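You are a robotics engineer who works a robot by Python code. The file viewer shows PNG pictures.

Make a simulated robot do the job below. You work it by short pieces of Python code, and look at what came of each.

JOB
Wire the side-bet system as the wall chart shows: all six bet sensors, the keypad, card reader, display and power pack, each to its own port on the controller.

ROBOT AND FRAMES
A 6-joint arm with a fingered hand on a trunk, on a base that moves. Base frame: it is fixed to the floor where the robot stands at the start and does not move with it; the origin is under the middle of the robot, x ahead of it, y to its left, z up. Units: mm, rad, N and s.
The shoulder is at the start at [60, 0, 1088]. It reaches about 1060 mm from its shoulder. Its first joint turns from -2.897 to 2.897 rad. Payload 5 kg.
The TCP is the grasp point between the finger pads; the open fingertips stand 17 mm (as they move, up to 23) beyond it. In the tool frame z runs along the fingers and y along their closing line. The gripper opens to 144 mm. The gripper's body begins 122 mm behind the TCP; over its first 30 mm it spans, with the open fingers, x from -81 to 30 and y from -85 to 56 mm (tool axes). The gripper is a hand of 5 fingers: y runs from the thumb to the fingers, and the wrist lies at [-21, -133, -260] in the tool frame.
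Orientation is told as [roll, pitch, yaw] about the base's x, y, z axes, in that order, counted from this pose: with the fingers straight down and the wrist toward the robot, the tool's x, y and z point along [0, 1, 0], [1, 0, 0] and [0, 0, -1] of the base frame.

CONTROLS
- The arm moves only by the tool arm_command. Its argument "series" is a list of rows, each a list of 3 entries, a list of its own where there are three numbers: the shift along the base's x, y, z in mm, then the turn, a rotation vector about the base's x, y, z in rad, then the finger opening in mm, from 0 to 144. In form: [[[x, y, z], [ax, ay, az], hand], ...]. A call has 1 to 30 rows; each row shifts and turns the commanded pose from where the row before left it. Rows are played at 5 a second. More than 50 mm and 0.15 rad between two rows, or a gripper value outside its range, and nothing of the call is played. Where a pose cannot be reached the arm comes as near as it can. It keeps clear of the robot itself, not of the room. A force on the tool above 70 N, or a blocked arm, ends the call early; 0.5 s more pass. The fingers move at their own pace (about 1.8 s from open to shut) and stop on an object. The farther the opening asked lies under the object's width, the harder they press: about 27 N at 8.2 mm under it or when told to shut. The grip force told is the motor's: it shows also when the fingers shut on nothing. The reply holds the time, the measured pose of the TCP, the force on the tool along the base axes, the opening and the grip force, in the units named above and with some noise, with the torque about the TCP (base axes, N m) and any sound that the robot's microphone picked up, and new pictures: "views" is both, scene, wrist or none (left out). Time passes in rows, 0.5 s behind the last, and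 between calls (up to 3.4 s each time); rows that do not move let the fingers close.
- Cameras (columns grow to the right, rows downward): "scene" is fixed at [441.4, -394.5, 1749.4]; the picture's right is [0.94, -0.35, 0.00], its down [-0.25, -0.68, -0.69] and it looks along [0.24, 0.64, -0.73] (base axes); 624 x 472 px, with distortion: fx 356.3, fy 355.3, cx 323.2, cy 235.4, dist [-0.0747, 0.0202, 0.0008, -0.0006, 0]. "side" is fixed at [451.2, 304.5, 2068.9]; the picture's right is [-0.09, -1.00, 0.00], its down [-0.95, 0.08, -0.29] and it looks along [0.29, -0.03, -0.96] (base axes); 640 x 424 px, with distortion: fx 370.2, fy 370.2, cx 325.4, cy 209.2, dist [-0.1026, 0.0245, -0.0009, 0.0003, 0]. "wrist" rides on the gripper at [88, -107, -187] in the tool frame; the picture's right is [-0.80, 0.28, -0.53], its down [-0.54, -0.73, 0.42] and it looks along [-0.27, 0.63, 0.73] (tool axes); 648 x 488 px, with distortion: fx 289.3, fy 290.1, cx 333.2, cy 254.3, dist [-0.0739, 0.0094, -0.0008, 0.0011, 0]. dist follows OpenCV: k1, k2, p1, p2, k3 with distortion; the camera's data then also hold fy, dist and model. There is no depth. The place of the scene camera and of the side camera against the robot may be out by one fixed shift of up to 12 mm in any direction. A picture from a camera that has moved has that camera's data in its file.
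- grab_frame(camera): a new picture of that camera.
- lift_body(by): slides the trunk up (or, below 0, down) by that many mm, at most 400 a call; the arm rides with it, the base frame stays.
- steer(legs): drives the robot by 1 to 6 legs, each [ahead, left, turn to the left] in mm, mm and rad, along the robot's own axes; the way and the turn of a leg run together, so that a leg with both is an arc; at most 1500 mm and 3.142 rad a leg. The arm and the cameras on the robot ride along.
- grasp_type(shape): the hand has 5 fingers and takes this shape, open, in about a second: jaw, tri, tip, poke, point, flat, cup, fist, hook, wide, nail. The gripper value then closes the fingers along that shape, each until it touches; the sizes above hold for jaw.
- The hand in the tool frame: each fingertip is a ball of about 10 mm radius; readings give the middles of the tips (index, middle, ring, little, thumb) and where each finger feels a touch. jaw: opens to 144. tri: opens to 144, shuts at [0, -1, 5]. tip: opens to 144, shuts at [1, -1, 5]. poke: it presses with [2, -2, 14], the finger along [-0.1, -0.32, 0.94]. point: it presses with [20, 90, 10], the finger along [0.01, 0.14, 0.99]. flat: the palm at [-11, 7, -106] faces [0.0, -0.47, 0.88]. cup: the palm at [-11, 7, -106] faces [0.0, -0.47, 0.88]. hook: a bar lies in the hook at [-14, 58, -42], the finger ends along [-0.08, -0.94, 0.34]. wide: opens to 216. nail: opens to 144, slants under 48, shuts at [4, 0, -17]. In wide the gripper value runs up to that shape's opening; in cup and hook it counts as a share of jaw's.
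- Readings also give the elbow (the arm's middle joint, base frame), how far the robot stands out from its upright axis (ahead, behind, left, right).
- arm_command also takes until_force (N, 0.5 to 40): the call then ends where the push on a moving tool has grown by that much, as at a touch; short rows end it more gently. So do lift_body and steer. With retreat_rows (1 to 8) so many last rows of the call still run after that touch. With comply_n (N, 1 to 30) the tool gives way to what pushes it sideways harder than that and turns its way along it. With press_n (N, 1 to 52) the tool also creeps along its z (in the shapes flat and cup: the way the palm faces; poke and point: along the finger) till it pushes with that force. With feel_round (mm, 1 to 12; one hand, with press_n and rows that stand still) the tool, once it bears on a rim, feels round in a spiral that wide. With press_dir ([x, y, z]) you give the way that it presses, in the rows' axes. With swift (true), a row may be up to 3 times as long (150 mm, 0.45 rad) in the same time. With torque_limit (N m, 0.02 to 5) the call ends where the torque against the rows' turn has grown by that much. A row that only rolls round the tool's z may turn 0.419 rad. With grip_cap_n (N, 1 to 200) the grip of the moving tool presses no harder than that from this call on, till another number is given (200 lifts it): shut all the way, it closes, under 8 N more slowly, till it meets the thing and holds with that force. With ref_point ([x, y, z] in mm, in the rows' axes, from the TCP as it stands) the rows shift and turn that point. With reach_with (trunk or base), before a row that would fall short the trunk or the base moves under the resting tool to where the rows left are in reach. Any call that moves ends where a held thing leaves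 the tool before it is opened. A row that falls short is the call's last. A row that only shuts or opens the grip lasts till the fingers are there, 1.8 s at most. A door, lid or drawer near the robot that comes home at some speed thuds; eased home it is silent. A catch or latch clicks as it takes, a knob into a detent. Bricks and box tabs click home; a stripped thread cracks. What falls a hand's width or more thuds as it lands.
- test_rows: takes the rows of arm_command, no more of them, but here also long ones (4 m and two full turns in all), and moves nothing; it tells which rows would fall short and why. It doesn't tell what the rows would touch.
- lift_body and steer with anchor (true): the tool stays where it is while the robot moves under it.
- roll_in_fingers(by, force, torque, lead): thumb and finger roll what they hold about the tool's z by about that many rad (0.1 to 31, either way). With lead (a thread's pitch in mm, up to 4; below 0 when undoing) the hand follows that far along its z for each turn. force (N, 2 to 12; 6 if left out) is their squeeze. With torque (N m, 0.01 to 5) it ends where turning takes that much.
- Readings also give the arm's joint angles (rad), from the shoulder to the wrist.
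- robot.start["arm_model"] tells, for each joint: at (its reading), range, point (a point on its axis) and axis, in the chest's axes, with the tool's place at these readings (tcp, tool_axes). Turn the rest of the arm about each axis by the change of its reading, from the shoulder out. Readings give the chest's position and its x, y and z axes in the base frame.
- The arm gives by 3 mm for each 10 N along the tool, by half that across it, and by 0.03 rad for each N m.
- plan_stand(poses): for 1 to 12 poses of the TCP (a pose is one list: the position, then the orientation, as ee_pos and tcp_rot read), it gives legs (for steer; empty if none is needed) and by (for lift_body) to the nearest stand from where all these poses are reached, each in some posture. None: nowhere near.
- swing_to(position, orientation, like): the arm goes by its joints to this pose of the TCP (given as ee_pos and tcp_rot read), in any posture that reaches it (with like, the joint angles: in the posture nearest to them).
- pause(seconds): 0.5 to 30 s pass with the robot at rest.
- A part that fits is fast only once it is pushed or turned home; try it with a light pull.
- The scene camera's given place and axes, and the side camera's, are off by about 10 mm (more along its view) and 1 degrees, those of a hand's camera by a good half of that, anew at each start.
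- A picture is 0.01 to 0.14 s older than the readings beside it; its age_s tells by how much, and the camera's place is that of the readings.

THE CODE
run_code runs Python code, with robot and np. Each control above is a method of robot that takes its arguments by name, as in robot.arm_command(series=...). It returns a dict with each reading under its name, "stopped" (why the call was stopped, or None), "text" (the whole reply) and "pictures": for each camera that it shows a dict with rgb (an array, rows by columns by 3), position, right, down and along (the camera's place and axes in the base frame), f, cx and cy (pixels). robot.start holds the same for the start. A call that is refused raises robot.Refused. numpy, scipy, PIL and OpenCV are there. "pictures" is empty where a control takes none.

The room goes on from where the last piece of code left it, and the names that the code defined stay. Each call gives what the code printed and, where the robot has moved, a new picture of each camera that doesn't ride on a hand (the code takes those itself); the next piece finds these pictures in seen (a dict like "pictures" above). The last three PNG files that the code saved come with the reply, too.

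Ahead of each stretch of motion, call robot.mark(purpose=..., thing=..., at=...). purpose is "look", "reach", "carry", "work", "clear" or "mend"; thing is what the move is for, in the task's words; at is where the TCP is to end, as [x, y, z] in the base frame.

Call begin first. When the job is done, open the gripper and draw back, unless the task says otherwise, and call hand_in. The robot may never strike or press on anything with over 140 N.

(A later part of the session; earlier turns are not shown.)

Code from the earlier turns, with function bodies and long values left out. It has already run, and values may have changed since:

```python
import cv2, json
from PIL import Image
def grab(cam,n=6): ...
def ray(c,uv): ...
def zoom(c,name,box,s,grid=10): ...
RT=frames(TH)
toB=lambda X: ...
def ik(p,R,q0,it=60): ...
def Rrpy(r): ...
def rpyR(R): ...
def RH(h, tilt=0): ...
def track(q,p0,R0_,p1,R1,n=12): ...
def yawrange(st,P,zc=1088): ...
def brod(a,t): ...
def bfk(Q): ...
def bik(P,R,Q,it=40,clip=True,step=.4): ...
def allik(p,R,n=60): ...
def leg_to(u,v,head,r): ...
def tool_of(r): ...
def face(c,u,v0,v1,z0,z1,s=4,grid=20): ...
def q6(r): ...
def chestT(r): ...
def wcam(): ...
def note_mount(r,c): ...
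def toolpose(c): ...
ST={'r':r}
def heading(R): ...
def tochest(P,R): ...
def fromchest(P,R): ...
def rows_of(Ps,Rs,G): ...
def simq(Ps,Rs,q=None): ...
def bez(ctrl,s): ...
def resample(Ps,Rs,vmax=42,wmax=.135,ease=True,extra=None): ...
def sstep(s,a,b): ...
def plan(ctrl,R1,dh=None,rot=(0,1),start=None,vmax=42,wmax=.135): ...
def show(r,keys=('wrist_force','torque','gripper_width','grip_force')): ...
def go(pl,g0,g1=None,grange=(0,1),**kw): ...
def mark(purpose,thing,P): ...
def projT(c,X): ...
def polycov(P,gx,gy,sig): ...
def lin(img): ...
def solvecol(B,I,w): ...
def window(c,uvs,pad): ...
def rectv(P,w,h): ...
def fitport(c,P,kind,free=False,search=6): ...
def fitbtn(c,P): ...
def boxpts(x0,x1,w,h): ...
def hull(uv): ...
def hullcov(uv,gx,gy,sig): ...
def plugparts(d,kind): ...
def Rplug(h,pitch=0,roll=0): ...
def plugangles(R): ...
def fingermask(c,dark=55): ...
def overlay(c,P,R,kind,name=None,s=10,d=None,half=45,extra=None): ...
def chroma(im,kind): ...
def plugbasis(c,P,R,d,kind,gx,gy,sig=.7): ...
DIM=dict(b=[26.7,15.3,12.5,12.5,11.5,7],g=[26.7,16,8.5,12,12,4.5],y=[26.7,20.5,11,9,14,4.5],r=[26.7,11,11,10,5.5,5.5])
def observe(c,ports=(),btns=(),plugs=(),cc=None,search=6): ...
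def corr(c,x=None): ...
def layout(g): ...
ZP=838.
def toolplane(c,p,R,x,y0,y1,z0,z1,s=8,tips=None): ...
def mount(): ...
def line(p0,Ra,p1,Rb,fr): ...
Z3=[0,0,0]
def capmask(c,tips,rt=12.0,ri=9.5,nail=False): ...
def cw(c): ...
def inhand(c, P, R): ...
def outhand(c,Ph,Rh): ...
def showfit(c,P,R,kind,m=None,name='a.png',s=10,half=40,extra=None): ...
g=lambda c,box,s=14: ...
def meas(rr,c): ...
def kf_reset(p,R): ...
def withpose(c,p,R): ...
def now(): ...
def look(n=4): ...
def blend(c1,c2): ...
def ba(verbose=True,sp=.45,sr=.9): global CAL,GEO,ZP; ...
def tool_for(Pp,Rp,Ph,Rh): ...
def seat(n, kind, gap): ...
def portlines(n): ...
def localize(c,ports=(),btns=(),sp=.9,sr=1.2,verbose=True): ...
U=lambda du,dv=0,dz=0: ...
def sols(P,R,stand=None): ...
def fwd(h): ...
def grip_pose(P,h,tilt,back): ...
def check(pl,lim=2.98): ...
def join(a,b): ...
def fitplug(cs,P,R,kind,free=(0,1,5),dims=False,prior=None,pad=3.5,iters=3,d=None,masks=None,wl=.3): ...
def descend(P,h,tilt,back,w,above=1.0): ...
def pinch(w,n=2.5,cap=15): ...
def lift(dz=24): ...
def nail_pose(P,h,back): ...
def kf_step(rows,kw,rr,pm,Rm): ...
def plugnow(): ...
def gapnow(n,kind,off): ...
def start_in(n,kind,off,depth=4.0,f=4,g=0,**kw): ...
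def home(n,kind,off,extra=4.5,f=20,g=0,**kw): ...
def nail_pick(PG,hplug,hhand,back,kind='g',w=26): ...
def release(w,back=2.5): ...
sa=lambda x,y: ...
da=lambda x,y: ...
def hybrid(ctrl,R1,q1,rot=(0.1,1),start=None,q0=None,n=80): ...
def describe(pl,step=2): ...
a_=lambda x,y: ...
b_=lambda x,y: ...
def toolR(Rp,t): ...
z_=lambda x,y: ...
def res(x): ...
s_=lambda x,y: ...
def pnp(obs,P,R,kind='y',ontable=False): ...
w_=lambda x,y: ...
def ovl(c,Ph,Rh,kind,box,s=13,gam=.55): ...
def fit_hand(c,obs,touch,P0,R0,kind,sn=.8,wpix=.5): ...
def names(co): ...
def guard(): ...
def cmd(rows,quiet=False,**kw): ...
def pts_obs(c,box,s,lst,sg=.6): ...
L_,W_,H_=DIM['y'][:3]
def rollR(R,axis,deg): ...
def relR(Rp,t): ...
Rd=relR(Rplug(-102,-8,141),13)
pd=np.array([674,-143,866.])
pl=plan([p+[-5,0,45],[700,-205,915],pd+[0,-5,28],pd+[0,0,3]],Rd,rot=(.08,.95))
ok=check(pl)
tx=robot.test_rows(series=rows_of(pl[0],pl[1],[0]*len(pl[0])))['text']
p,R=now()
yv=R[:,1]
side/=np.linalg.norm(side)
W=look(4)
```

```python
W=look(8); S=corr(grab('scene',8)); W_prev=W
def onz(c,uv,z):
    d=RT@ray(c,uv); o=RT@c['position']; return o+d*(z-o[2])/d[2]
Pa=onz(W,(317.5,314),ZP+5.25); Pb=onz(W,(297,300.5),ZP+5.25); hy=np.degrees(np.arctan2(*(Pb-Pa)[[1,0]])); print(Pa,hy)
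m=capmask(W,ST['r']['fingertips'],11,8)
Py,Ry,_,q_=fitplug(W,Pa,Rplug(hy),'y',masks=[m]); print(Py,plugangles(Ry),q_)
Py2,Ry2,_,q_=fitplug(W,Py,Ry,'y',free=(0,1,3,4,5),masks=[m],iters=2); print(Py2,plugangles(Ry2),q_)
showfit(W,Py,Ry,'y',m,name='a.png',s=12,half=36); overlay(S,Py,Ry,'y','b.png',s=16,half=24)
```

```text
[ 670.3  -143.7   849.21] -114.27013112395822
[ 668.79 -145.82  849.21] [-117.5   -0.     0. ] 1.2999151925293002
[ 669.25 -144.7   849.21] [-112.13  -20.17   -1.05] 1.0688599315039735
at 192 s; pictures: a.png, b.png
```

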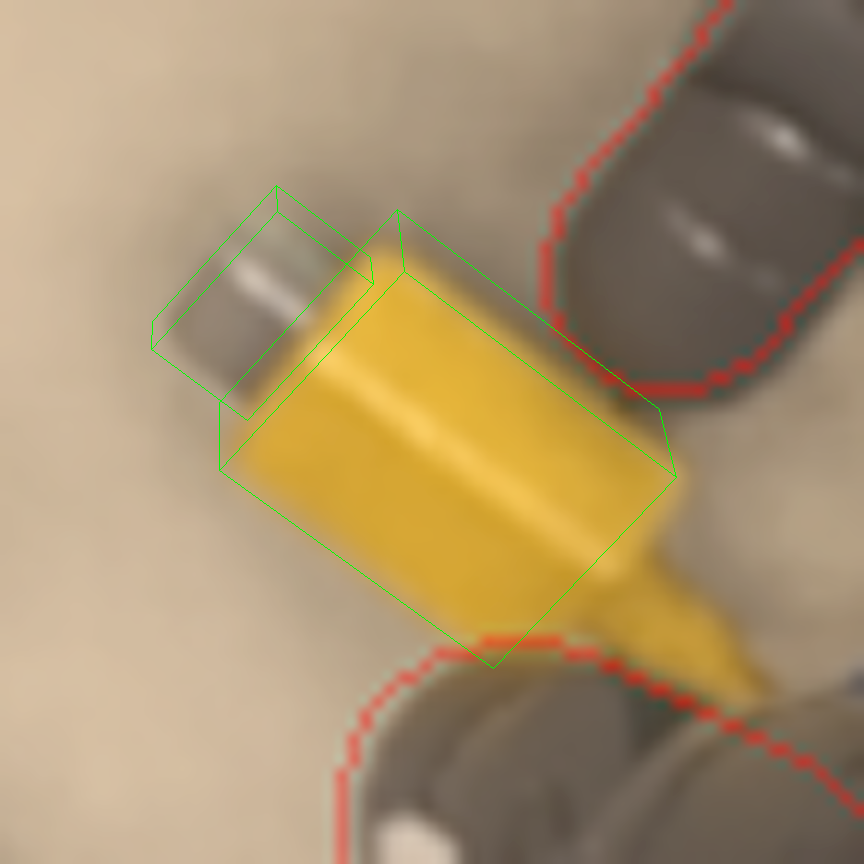

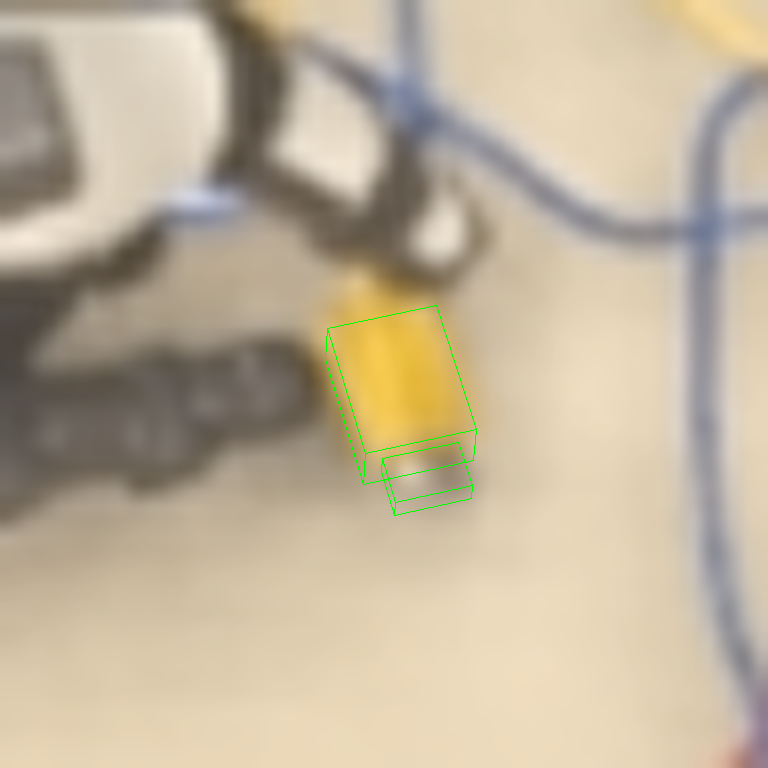

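```python
D=corr(grab('side',8))
zoom(W,'a.png',(285,282,365,346),13); zoom(S,'b.png',(318,290,366,338),18); zoom(D,'c.png',(340,205,400,262),15)
print(ST['r']['text'])
```

```text
time: 192.1
ee_pos: [663.3, 108.3, 876.7]
tcp_rot: [0.01, 0.883, 3.135]
wrist_force: [-0.7, -0.5, 0.2]
torque: [-0.06, -0.02, 0.0]
gripper_width: 20.9
grip_force: 0.1
shape: tip
fingertips: [[1.2, 21.7, 6.3], [-12.4, -5.9, -71.4], [-35.0, -9.8, -84.5], [-51.8, -11.4, -92.0], [0.0, -20.9, 4.0]]
joint angles: [0.614, 0.066, 0.0, 2.396, -0.023, 0.52, 2.681]
elbow: [272.0, 204.5, 1437.6]
joints allow a turn about the tool's z of: [2.443, -0.175]
trunk travel left (down, up): [-497.0, 93.0]
robot x, y, heading: [149.7, 198.1, 0.371]
stands out: [479.0, 319.0, 319.0, 335.0]
chest position: [151.3, 198.4, 1088.2]
chest axes: [[0.934, 0.3573, -0.0004], [-0.3573, 0.934, 0.0001], [0.0004, 0.0, 1.0]]
at 192 s; pictures: a.png, b.png, c.png
```

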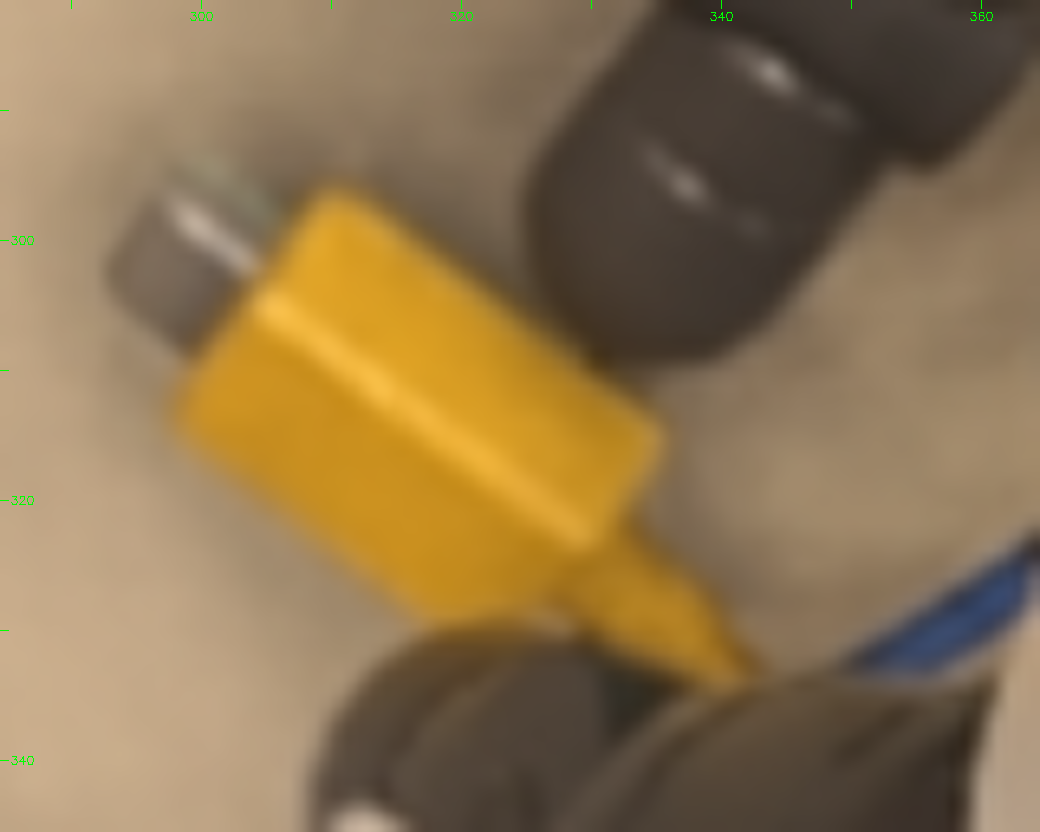

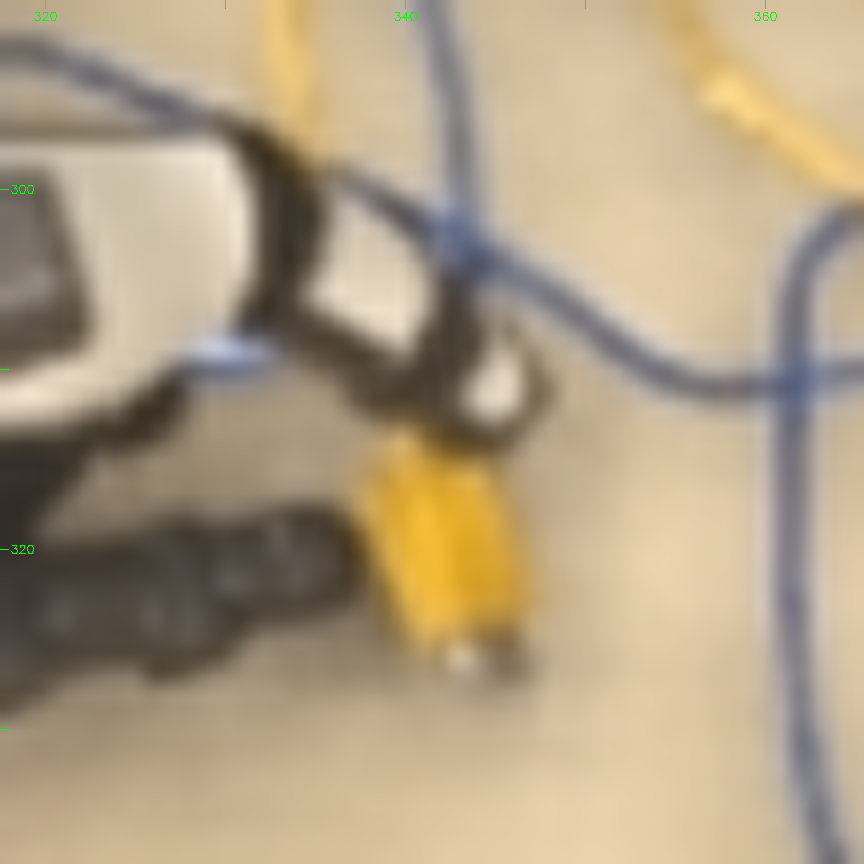

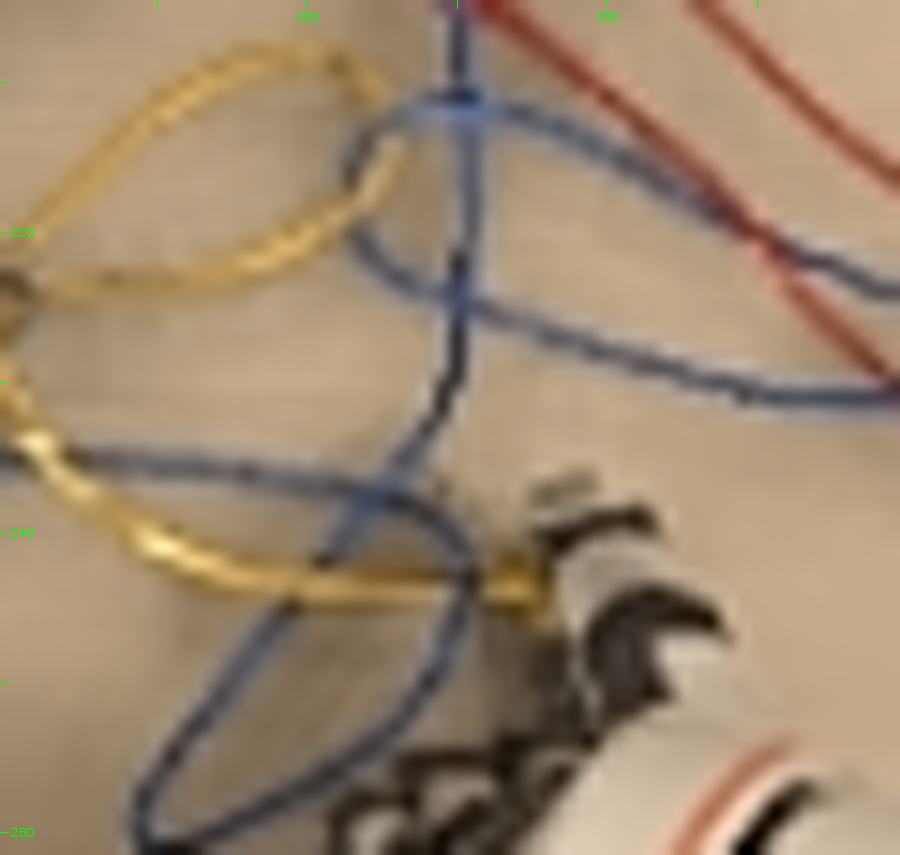

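```python
o1=pts_obs(W,(285,282),13,[((L_/2,W_/2,-H_/2),(255,293)),((-L_/2,W_/2,-H_/2),(598,548)),((L_/2,W_/2,H_/2),(335,176)),((-L_/2,W_/2,H_/2),(675,430)),((L_/2,-W_/2,-H_/2),(158,413)),((L_/2+9,-7,-2.25),(98,272)),((L_/2+9,7,-2.25),(165,195))])
o2=pts_obs(S,(318,290),18,[((0,0,0),(448,548))],.6)
Py,Ry,f_=pnp([o1,o2],np.array([668,-145,855.]),Rplug(-112,-12,135),'y',ontable=True)
print(Py,plugangles(Ry),f_.round(1))
print((Py+np.vstack(plugparts(DIM['y'],'y')[:2])@Ry.T).round(1))
p,R=now(); ft=np.array(ST['r']['fingertips']); print('index',p+R@ft[0],Ry.T@(p+R@ft[0]-Py),'thumb',p+R@ft[4],Ry.T@(p+R@ft[4]-Py))
overlay(W,Py,Ry,'y','a.png',s=12,half=36); overlay(S,Py,Ry,'y','b.png',s=16,half=24)
zoom(S,'c.png',(290,255,400,335),10)
```

```text
[ 666.25 -146.44  857.05] [-112.87  -15.59  140.47] [ 1.   0.1 -0.8 -0.   1.5  0.4 -1.  -0.4  0.7 -0.4 -0.3  0.8 -0.7 -0.2 -0.6  0.6 -0.1 -0.   0.1  0.1 -0.1 -0.   0.2]
[[ 681.7 -138.5  858.3]
 [ 676.4 -133.9  850.5]
 [ 665.9 -135.6  870.7]
 [ 660.6 -131.   862.9]
 [ 671.9 -161.9  851.2]
 [ 666.6 -157.3  843.4]
 [ 656.1 -159.   863.6]
 [ 650.8 -154.4  855.8]
 [ 667.9 -160.1  850.9]
 [ 665.6 -158.1  847.6]
 [ 657.  -158.1  859.5]
 [ 654.7 -156.1  856.1]
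 [ 664.5 -168.1  848.5]
 [ 662.3 -166.1  845.1]
 [ 653.7 -166.1  857.1]
 [ 651.4 -164.1  853.7]]
index [ 649.63 -134.52  855.24] [-3.87 13.5  14.98] thumb [ 673.69 -142.76  889.51] [-14.78  14.64 -26.26]
at 192 s; pictures: a.png, b.png, c.png
```

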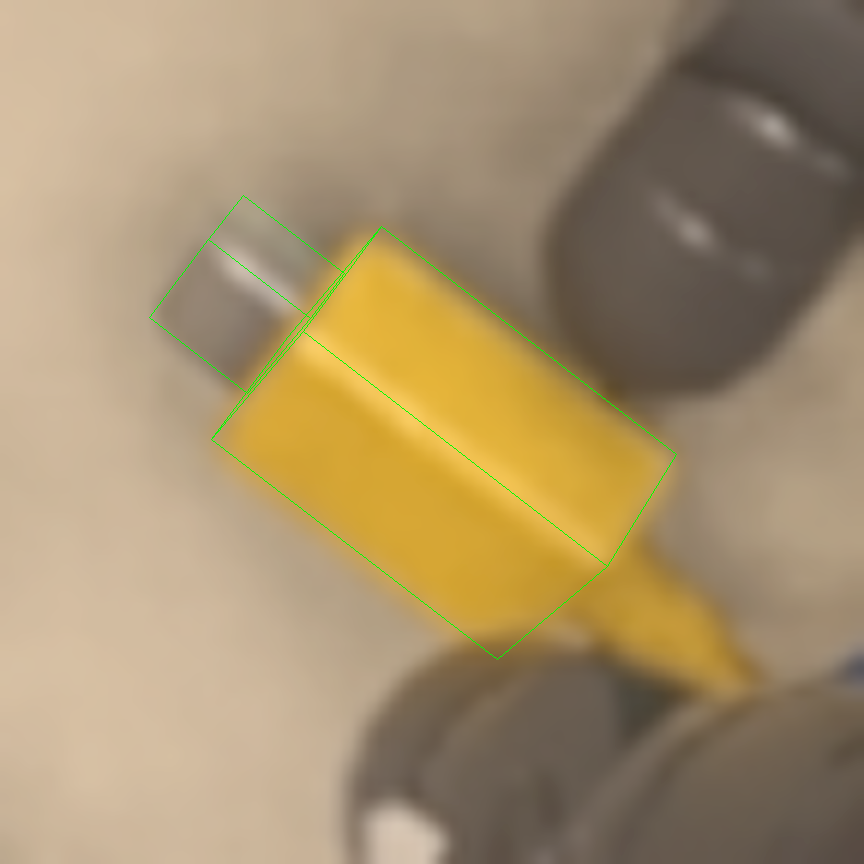

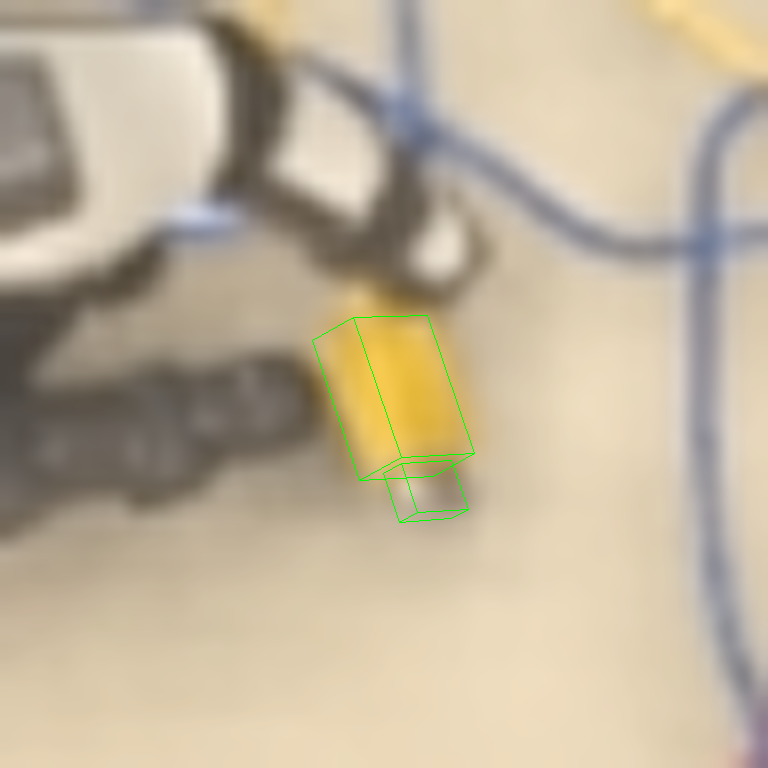

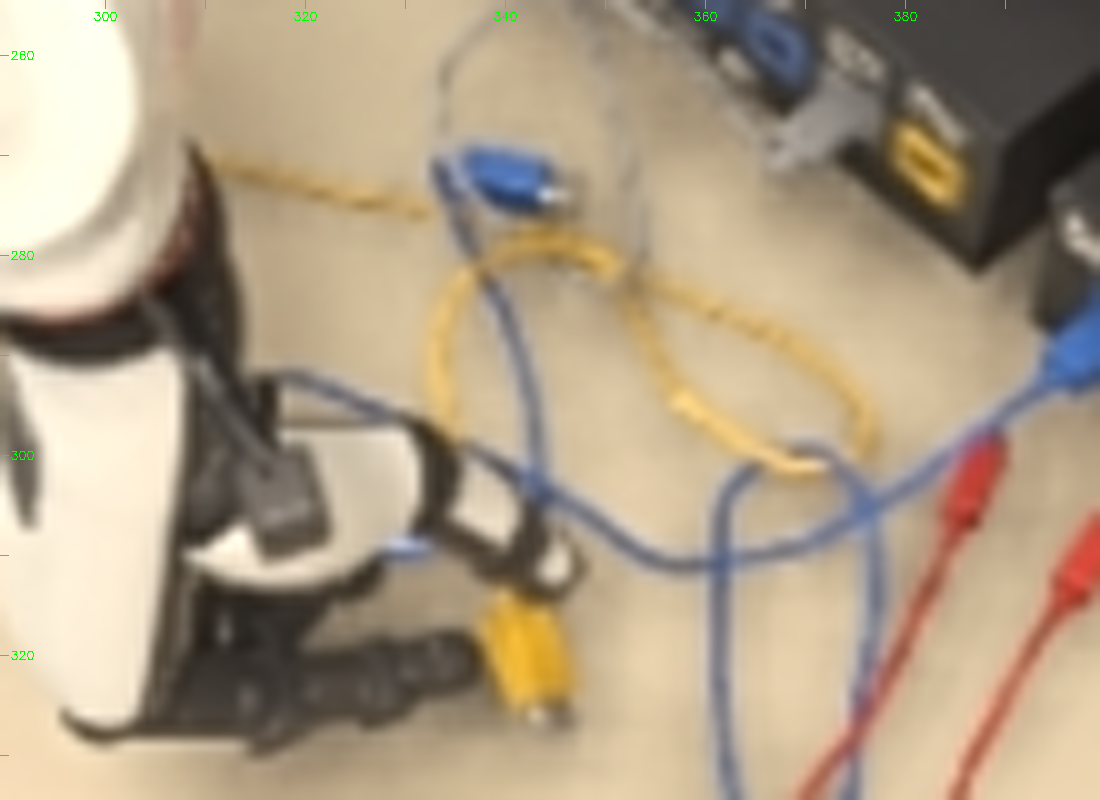

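```python
p,R=now(); Rg=RH(-114,0); hov=np.array([666,-140,884.])
pl=plan([p+side*24+[0,0,0],p+side*22+[0,0,30],hov+[-6,2,16],hov],Rg,rot=(.25,1),vmax=14); ok=check(pl); describe(pl,2)
r=go(pl,20,26)
W=look(8); zoom(W,'w.png',(240,230,420,410),5.5)
```

```text
rows 10 maxerr 0.0 max dq 0.21 qmax [ 0.62  0.66  2.43 -0.02  1.97  2.7 ] qmin [ 0.53  0.02  1.52 -0.71  0.52  2.41] end [ 0.53  0.66  1.52 -0.71  1.97  2.41]
0 [ 658. -137.  876.] h -112 lean 50 wrist [ 560.  -73. 1144.] cam [ 556. -189. 1078.] [ 0.61  0.07  2.4  -0.02  0.52  2.68]
2 [ 645. -131.  883.] h -112 lean 50 wrist [ 547.  -67. 1151.] cam [ 543. -183. 1085.] [ 0.62  0.02  2.43 -0.03  0.54  2.67]
4 [ 646. -132.  894.] h -113 lean 37 wrist [ 610.  -93. 1182.] cam [ 589. -202. 1108.] [ 0.58  0.12  2.21 -0.26  0.95  2.7 ]
6 [ 652. -134.  896.] h -113 lean 22 wrist [ 685. -125. 1187.] cam [ 646. -226. 1110.] [ 0.55  0.3   1.95 -0.43  1.36  2.63]
8 [ 660. -138.  893.] h -114 lean 7 wrist [ 761. -159. 1167.] cam [ 702. -252. 1091.] [ 0.53  0.53  1.66 -0.61  1.77  2.49]
10 [ 666. -140.  884.] h -114 lean 0 wrist [ 796. -175. 1144.] cam [ 728. -264. 1071.] [ 0.53  0.66  1.52 -0.71  1.97  2.41]
t 195.4 stop None | tcp [ 665.73 -140.16  883.75] h -113.97 z-axis [ 0.01 -0.01] | [0.1, -0.3, 0.2] [0.01, -0.05, -0.01] 24.8 0.0 q [ 0.53  0.65  1.53 -0.71  1.96  2.41]
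    ["joints allow a turn about the tool's z of: [0.873, -2.793]"]
at 195 s; pictures: scene, side, w.png
```

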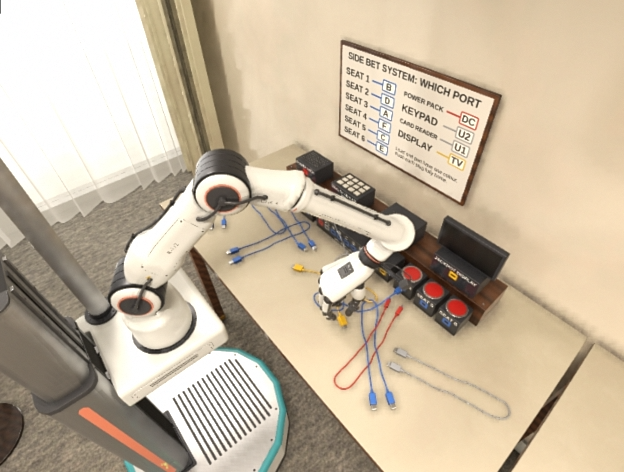

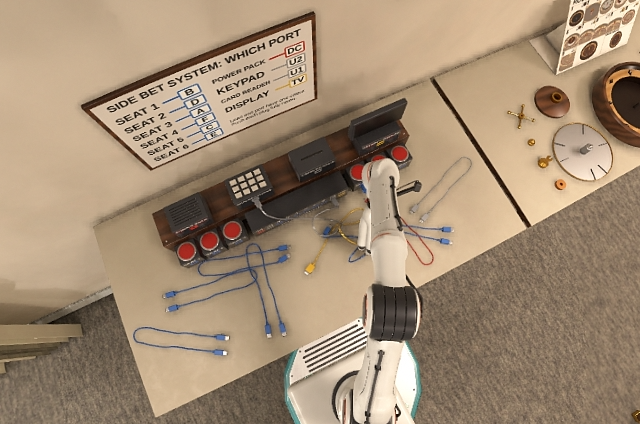

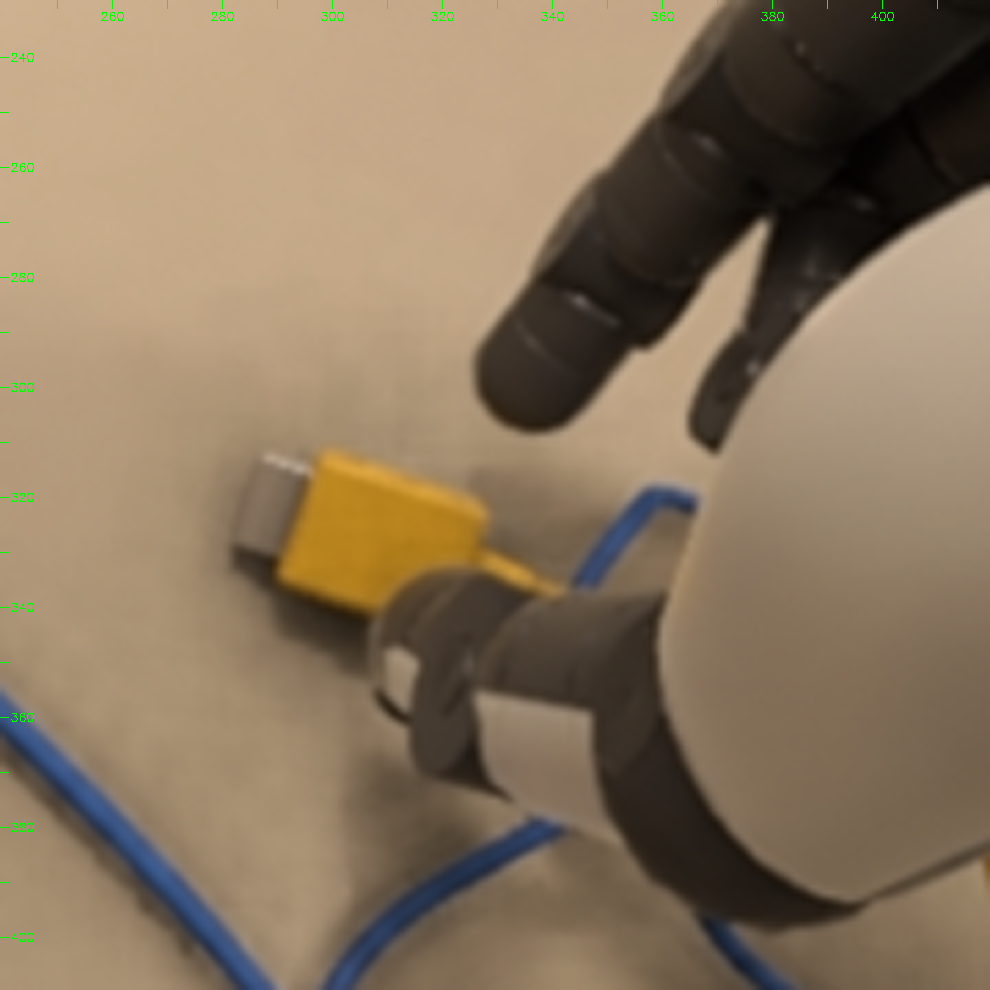

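```python
S=corr(grab('scene',8)); W33=W
zoom(W,'a.png',(272,298,352,362),13); zoom(S,'b.png',(318,290,366,338),18)
overlay(W,Py,Ry,'y','c.png',s=12,half=36)
```

```text
at 195 s; pictures: a.png, b.png, c.png
```

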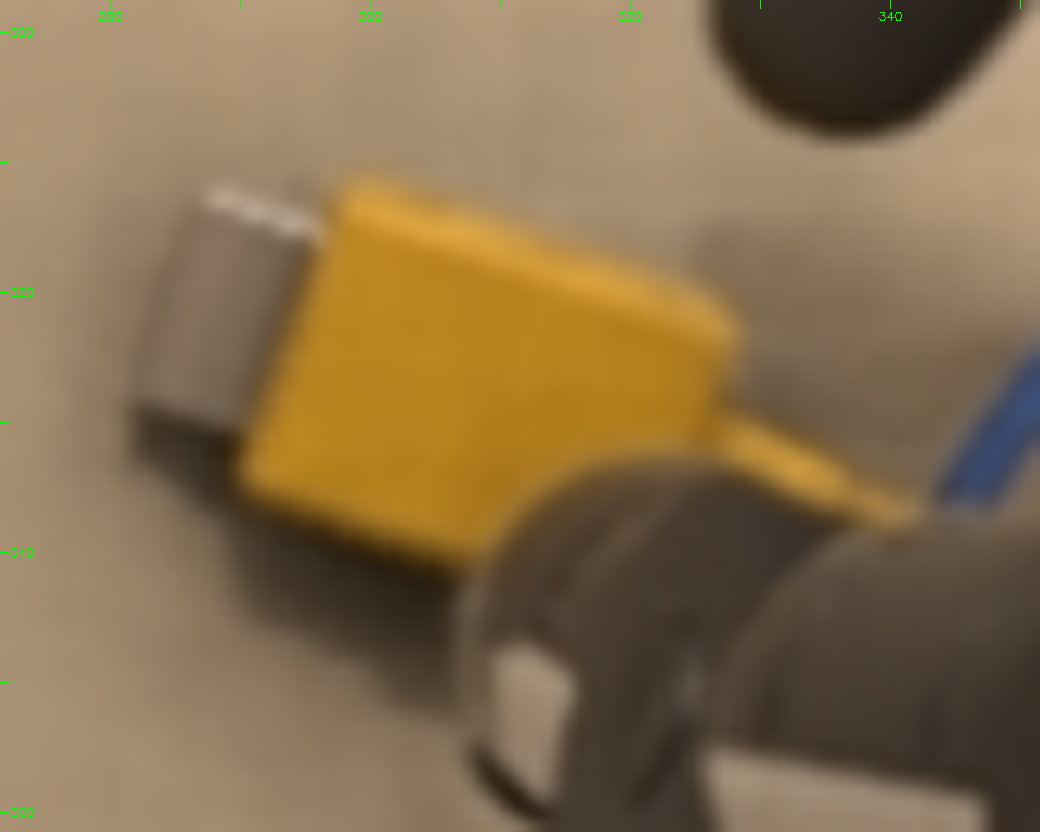

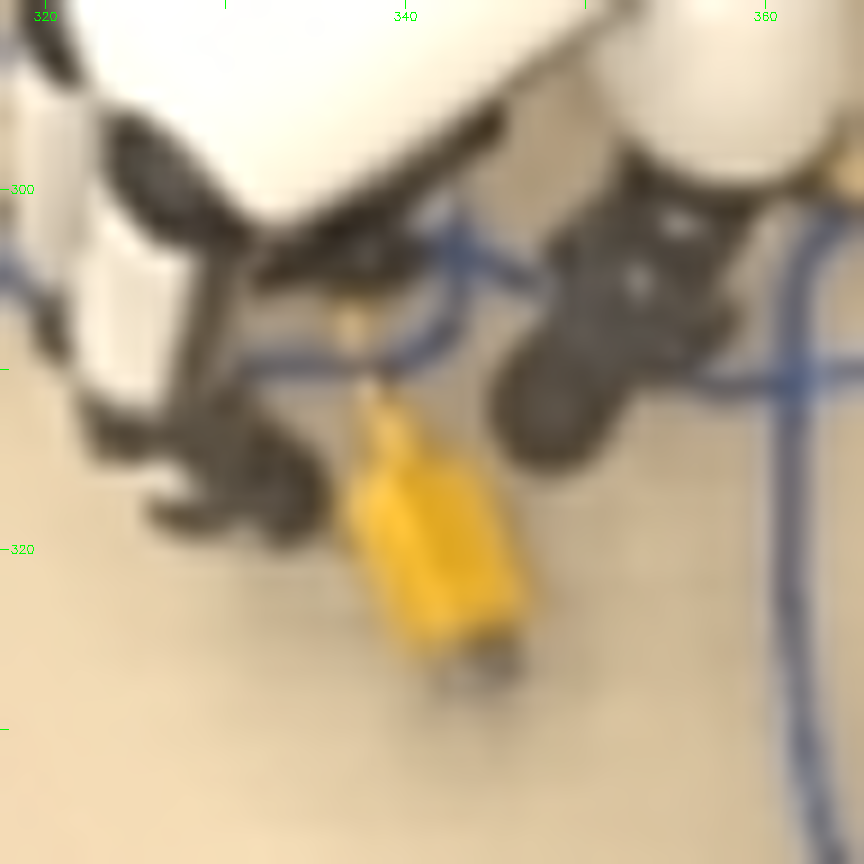

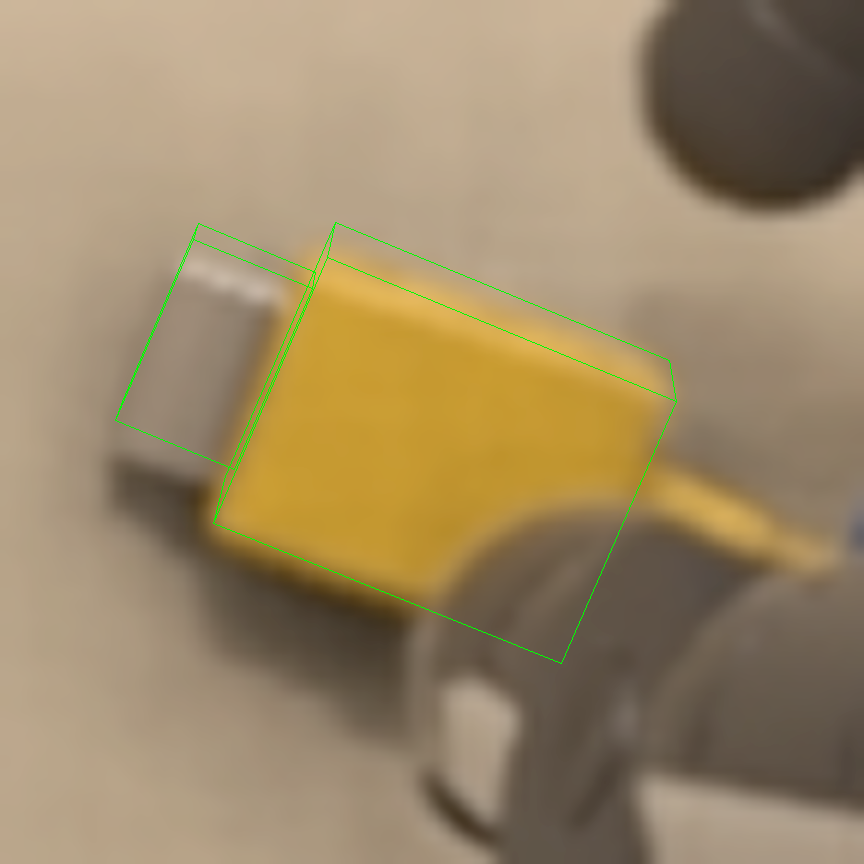

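```python
o3=pts_obs(W33,(272,298),13,[((L_/2,W_/2,-H_/2),(338,205)),((-L_/2,W_/2,-H_/2),(748,335)),((L_/2,-W_/2,-H_/2),(228,488)),((L_/2+9,-7,-2.25),(132,402)),((L_/2+9,7,-2.25),(203,197))])
o2=pts_obs(S,(318,290),18,[((0,0,0),(442,555))],.6)
Py,Ry,f_=pnp([o3,o2],Py,Ry,'y',ontable=True); print(Py,plugangles(Ry),f_.round(1))
hy=plugangles(Ry)[0]; right=fwd(hy-90)
mark('mend','leaning yellow plug',Py+[0,0,-3]-right*19)
r=robot.grasp_type(shape='nail'); ST['r']=r; print(r['gripper_width'],r['fingertips'])
p,R=now(); Rg=RH(hy,0); IT=np.array([3.3,23.1,-15.8])
c0=Py-5*fwd(hy); c0[2]=0
a0=c0-right*8+[0,0,881]-Rg@IT; a1=c0-right*4.7+[0,0,873.5]-Rg@IT; a2=c0+right*4.6+[0,0,862]-Rg@IT
print(p,a0,a1,a2)
Ps,Rs,_=line(p,R,a0+[0,0,12],Rg,[.1,.3,.55,.8,1]); r=cmd(rows_of(Ps,Rs,[100,70,45,26,26,26]))
```

```text
[ 666.91 -146.97  857.4 ] [-110.02  -18.92  140.77] [ 0.8  0.  -1.7 -0.   1.9  1.5 -0.2 -0.8 -0.5 -0.4  0.5 -0.2  0.  -0.   0.  -0.  -0.  -0.1 -0.1]
137.0 [[-0.3, 79.9, 4.9], [-12.3, -4.9, -67.1], [-35.1, -10.0, -78.8], [-52.5, -12.5, -88.0], [0.1, -80.6, 3.6]]
[ 665.73 -140.16  883.75] [ 698.97 -149.82  865.2 ] [ 695.87 -148.69  857.7 ] [ 687.13 -145.5   846.2 ]
t 198.0 stop None | tcp [ 698.64 -149.79  877.44] h -110.04 z-axis [-0.02  0.  ] | [-0.4, -0.1, 0.2] [-0.03, -0.01, 0.02] 46.9 0.1 q [ 0.5   0.74  1.39 -0.77  2.03  2.34]
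    ["joints allow a turn about the tool's z of: [0.873, -2.793]"]
at 198 s; pictures: scene, side
```

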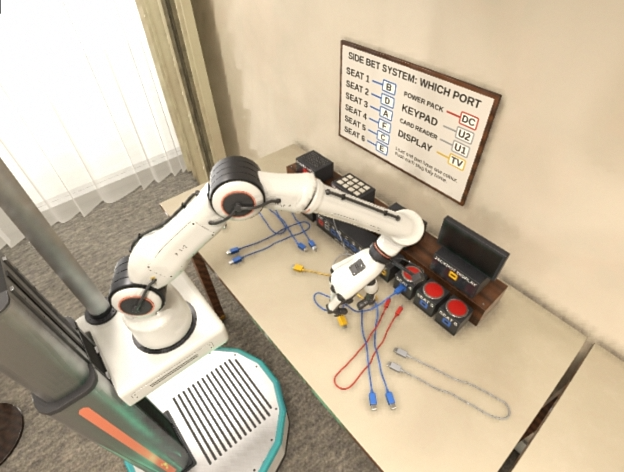

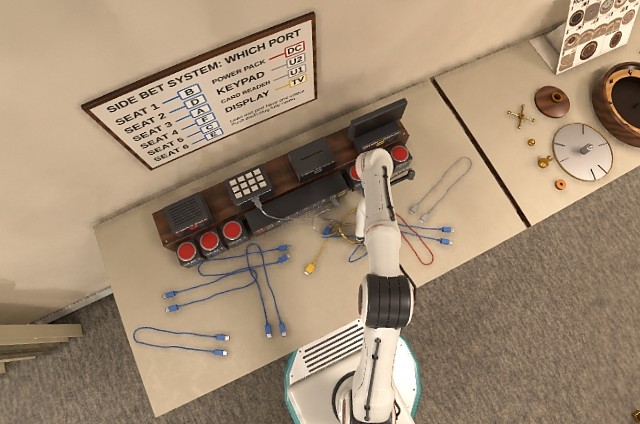

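```python
p,R=now()
Ps=np.array([p,p+(a0-p)*.4,a0,a1,a1+(a2-a1)*.35,a1+(a2-a1)*.65,a1+(a2-a1)*.85,a2,a2-[0,0,1.5]])
r=cmd(rows_of(Ps,[R]*len(Ps),[26]*len(Ps)),until_force=2)
W=look(6); zoom(W,'w.png',(260,250,400,390),7); print(r['fingertips'])
```

```text
t 201.1 stop stopped in row 8: the force on the tool changed by as much as was asked; the commanded pose now lies on the row's line, as far along as the tool got | tcp [ 687.12 -145.14  845.55] h -110.04 z-axis [-0.03 -0.  ] | [0.2, -0.5, 2.9] [-0.01, 0.1, -0.01] 26.3 0.1 q [ 0.5   0.75  1.45 -0.71  1.92  2.4 ]
    ['touch: [[8.6, 17.5, -6.4], -, -, -, -]', "joints allow a turn about the tool's z of: [0.873, -2.618]", "stopped in row 8: the force on the tool changed by as much as was asked; the commanded pose now lies on the row's line, as far along as the tool got"]
[[2.9, 22.5, -15.9], [-12.3, -5.6, -67.3], [-35.4, -10.2, -78.4], [-52.5, -12.5, -88.0], [3.0, -23.6, -17.8]]
at 201 s; pictures: scene, side, w.png
```

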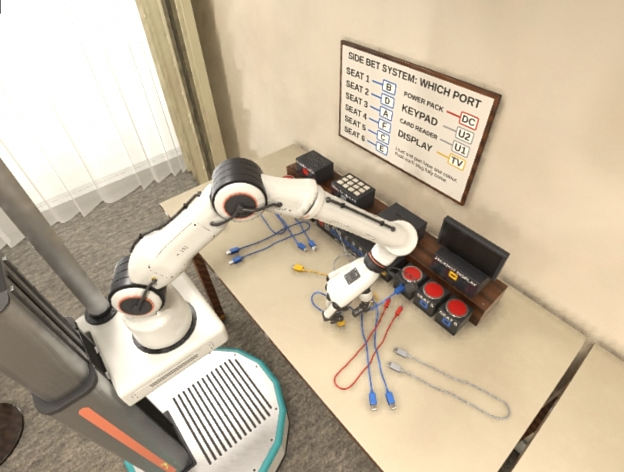

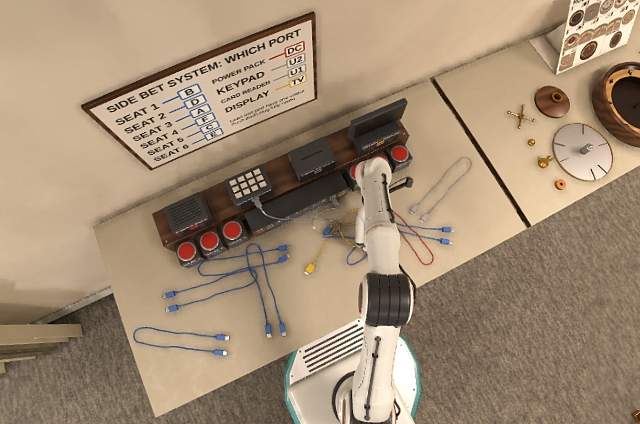

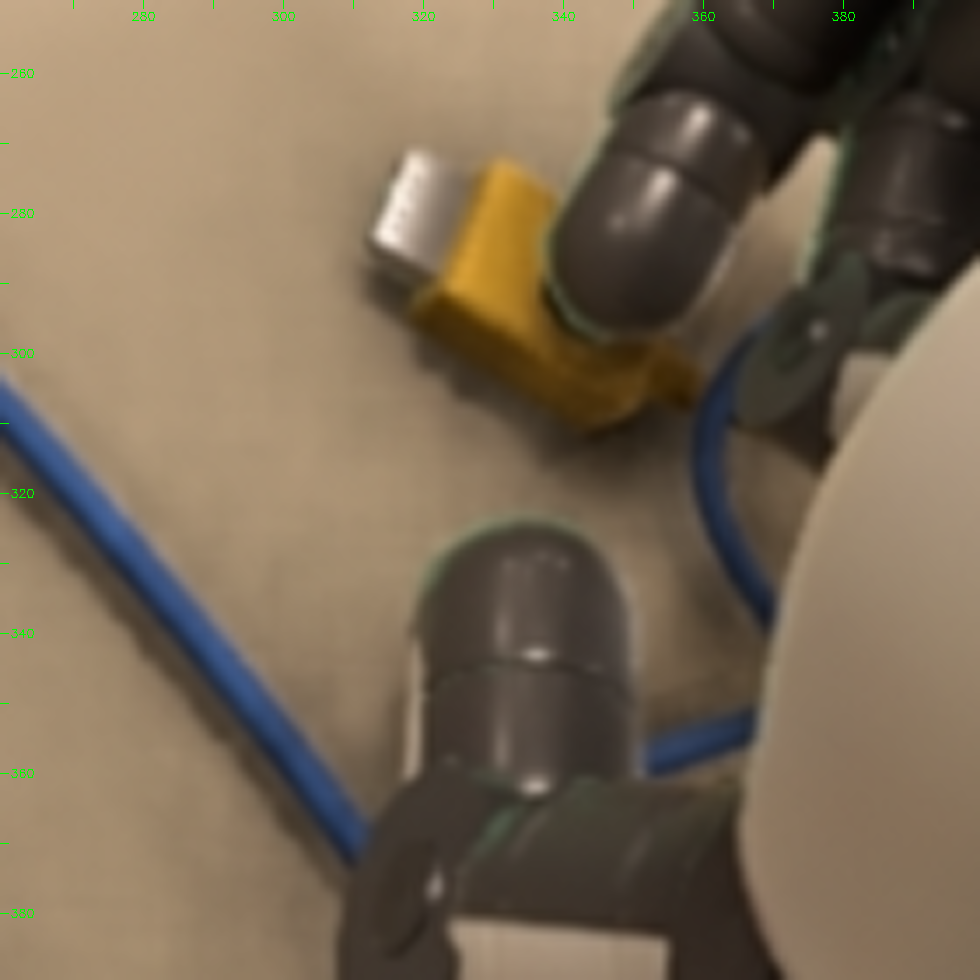

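```python
m=capmask(W,ST['r']['fingertips'],11,9,nail=True)
Py,Ry,_,q_=fitplug(W,np.r_[onz(W,(335,294),ZP+5.25)[:2],ZP+5.25],Rplug(-120),'y',masks=[m]); print(Py,plugangles(Ry),q_)
showfit(W,Py,Ry,'y',m,name='a.png',s=12,half=36)
hy=plugangles(Ry)[0]; pg,Rg=nail_pose(Py,hy,4); p,R=now(); print(pg,p)
```

```text
[ 663.45 -142.52  849.21] [-107.95   -0.      0.  ] 1.4174541048653109
[ 665.03 -135.05  836.36] [ 687.12 -145.14  845.55]
at 201 s; pictures: a.png
```

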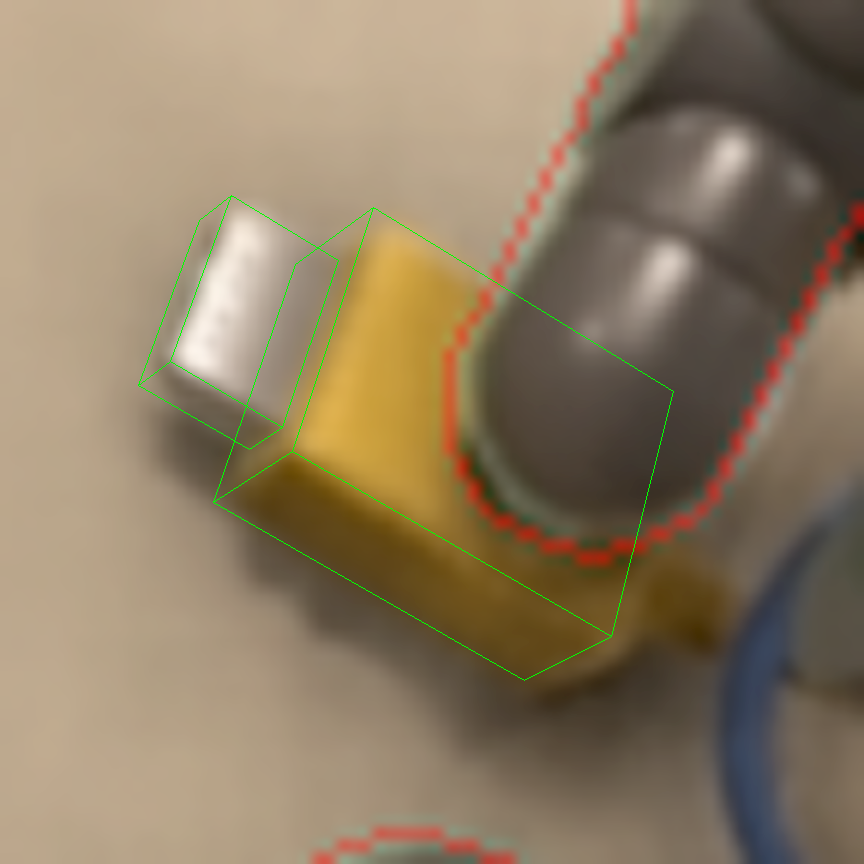

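```python
mark('mend','yellow plug for the display',[pg[0],pg[1],833.5])
Ps=np.array([p,p+(np.r_[pg[:2],p[2]]-p)*.1+[0,0,2.5],p+(np.r_[pg[:2],p[2]]-p)*.6+[0,0,2.5],np.r_[pg[:2],846.5]])
Rs=line(p,R,p,Rg,[.3,.7,1])[1]
r=cmd(rows_of(Ps,Rs,[26,27,29,30]))
W=look(6); m=capmask(W,ST['r']['fingertips'],11,9,nail=True)
Py2,Ry2,_,q_=fitplug(W,Py,Ry,'y',masks=[m]); print(Py2,plugangles(Ry2),q_)
showfit(W,Py2,Ry2,'y',m,name='a.png',s=12,half=40)
```

```text
t 202.3 stop None | tcp [ 665.07 -135.06  846.69] h -107.98 z-axis [ 0.02 -0.11] | [0.0, -0.2, 0.1] [0.02, 0.01, 0.0] 30.9 0.0 q [ 0.5   0.69  1.57 -0.69  1.83  2.43]
    ["joints allow a turn about the tool's z of: [0.873, -2.618]"]
[ 661.35 -141.37  849.21] [-102.46   -0.      0.  ] 1.5366890228390722
at 202 s; pictures: scene, side, a.png
```

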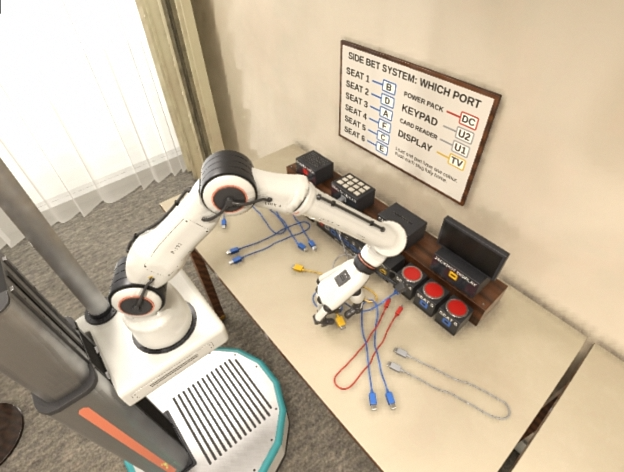

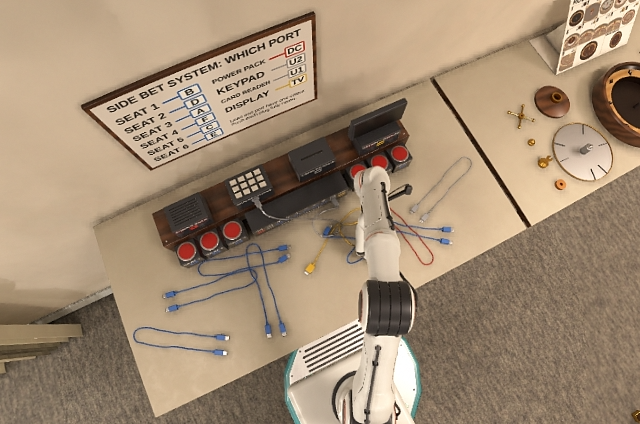

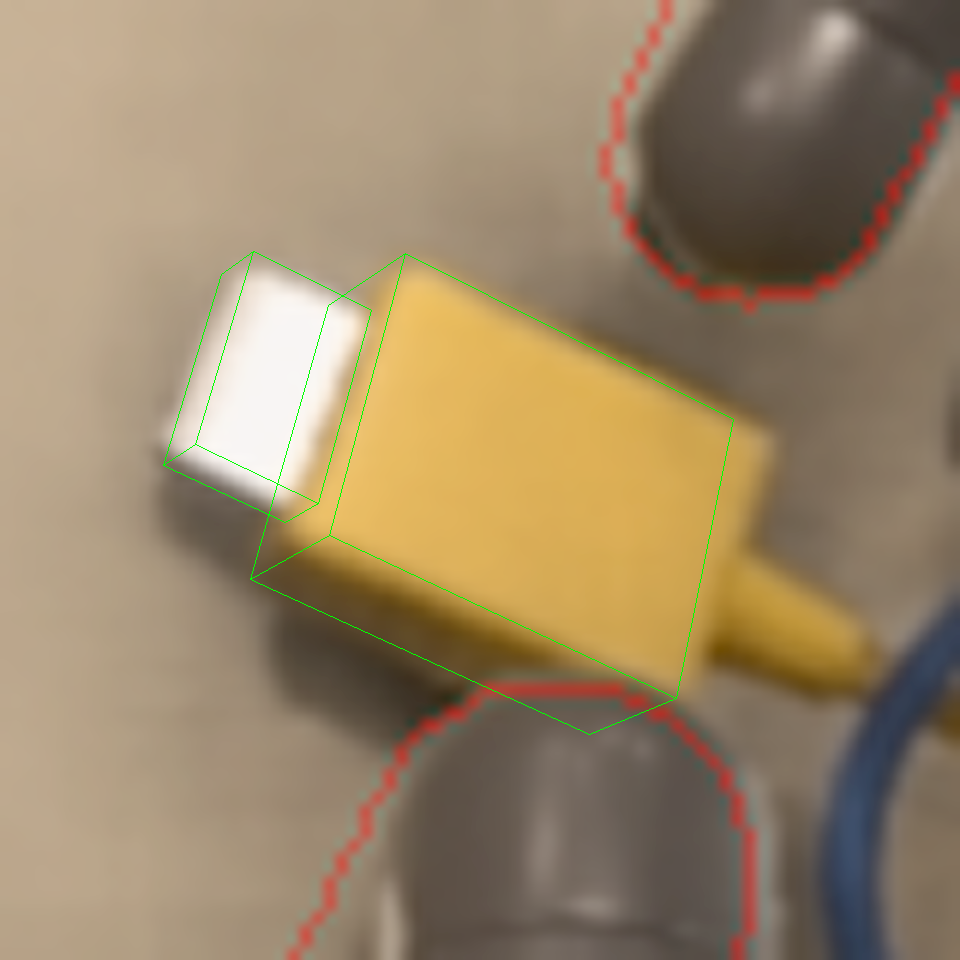

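```python
S=corr(grab('scene',8))
zoom(W,'a.png',(290,275,374,345),12); zoom(S,'b.png',(318,295,366,343),18)
```

```text
at 202 s; pictures: a.png, b.png
```

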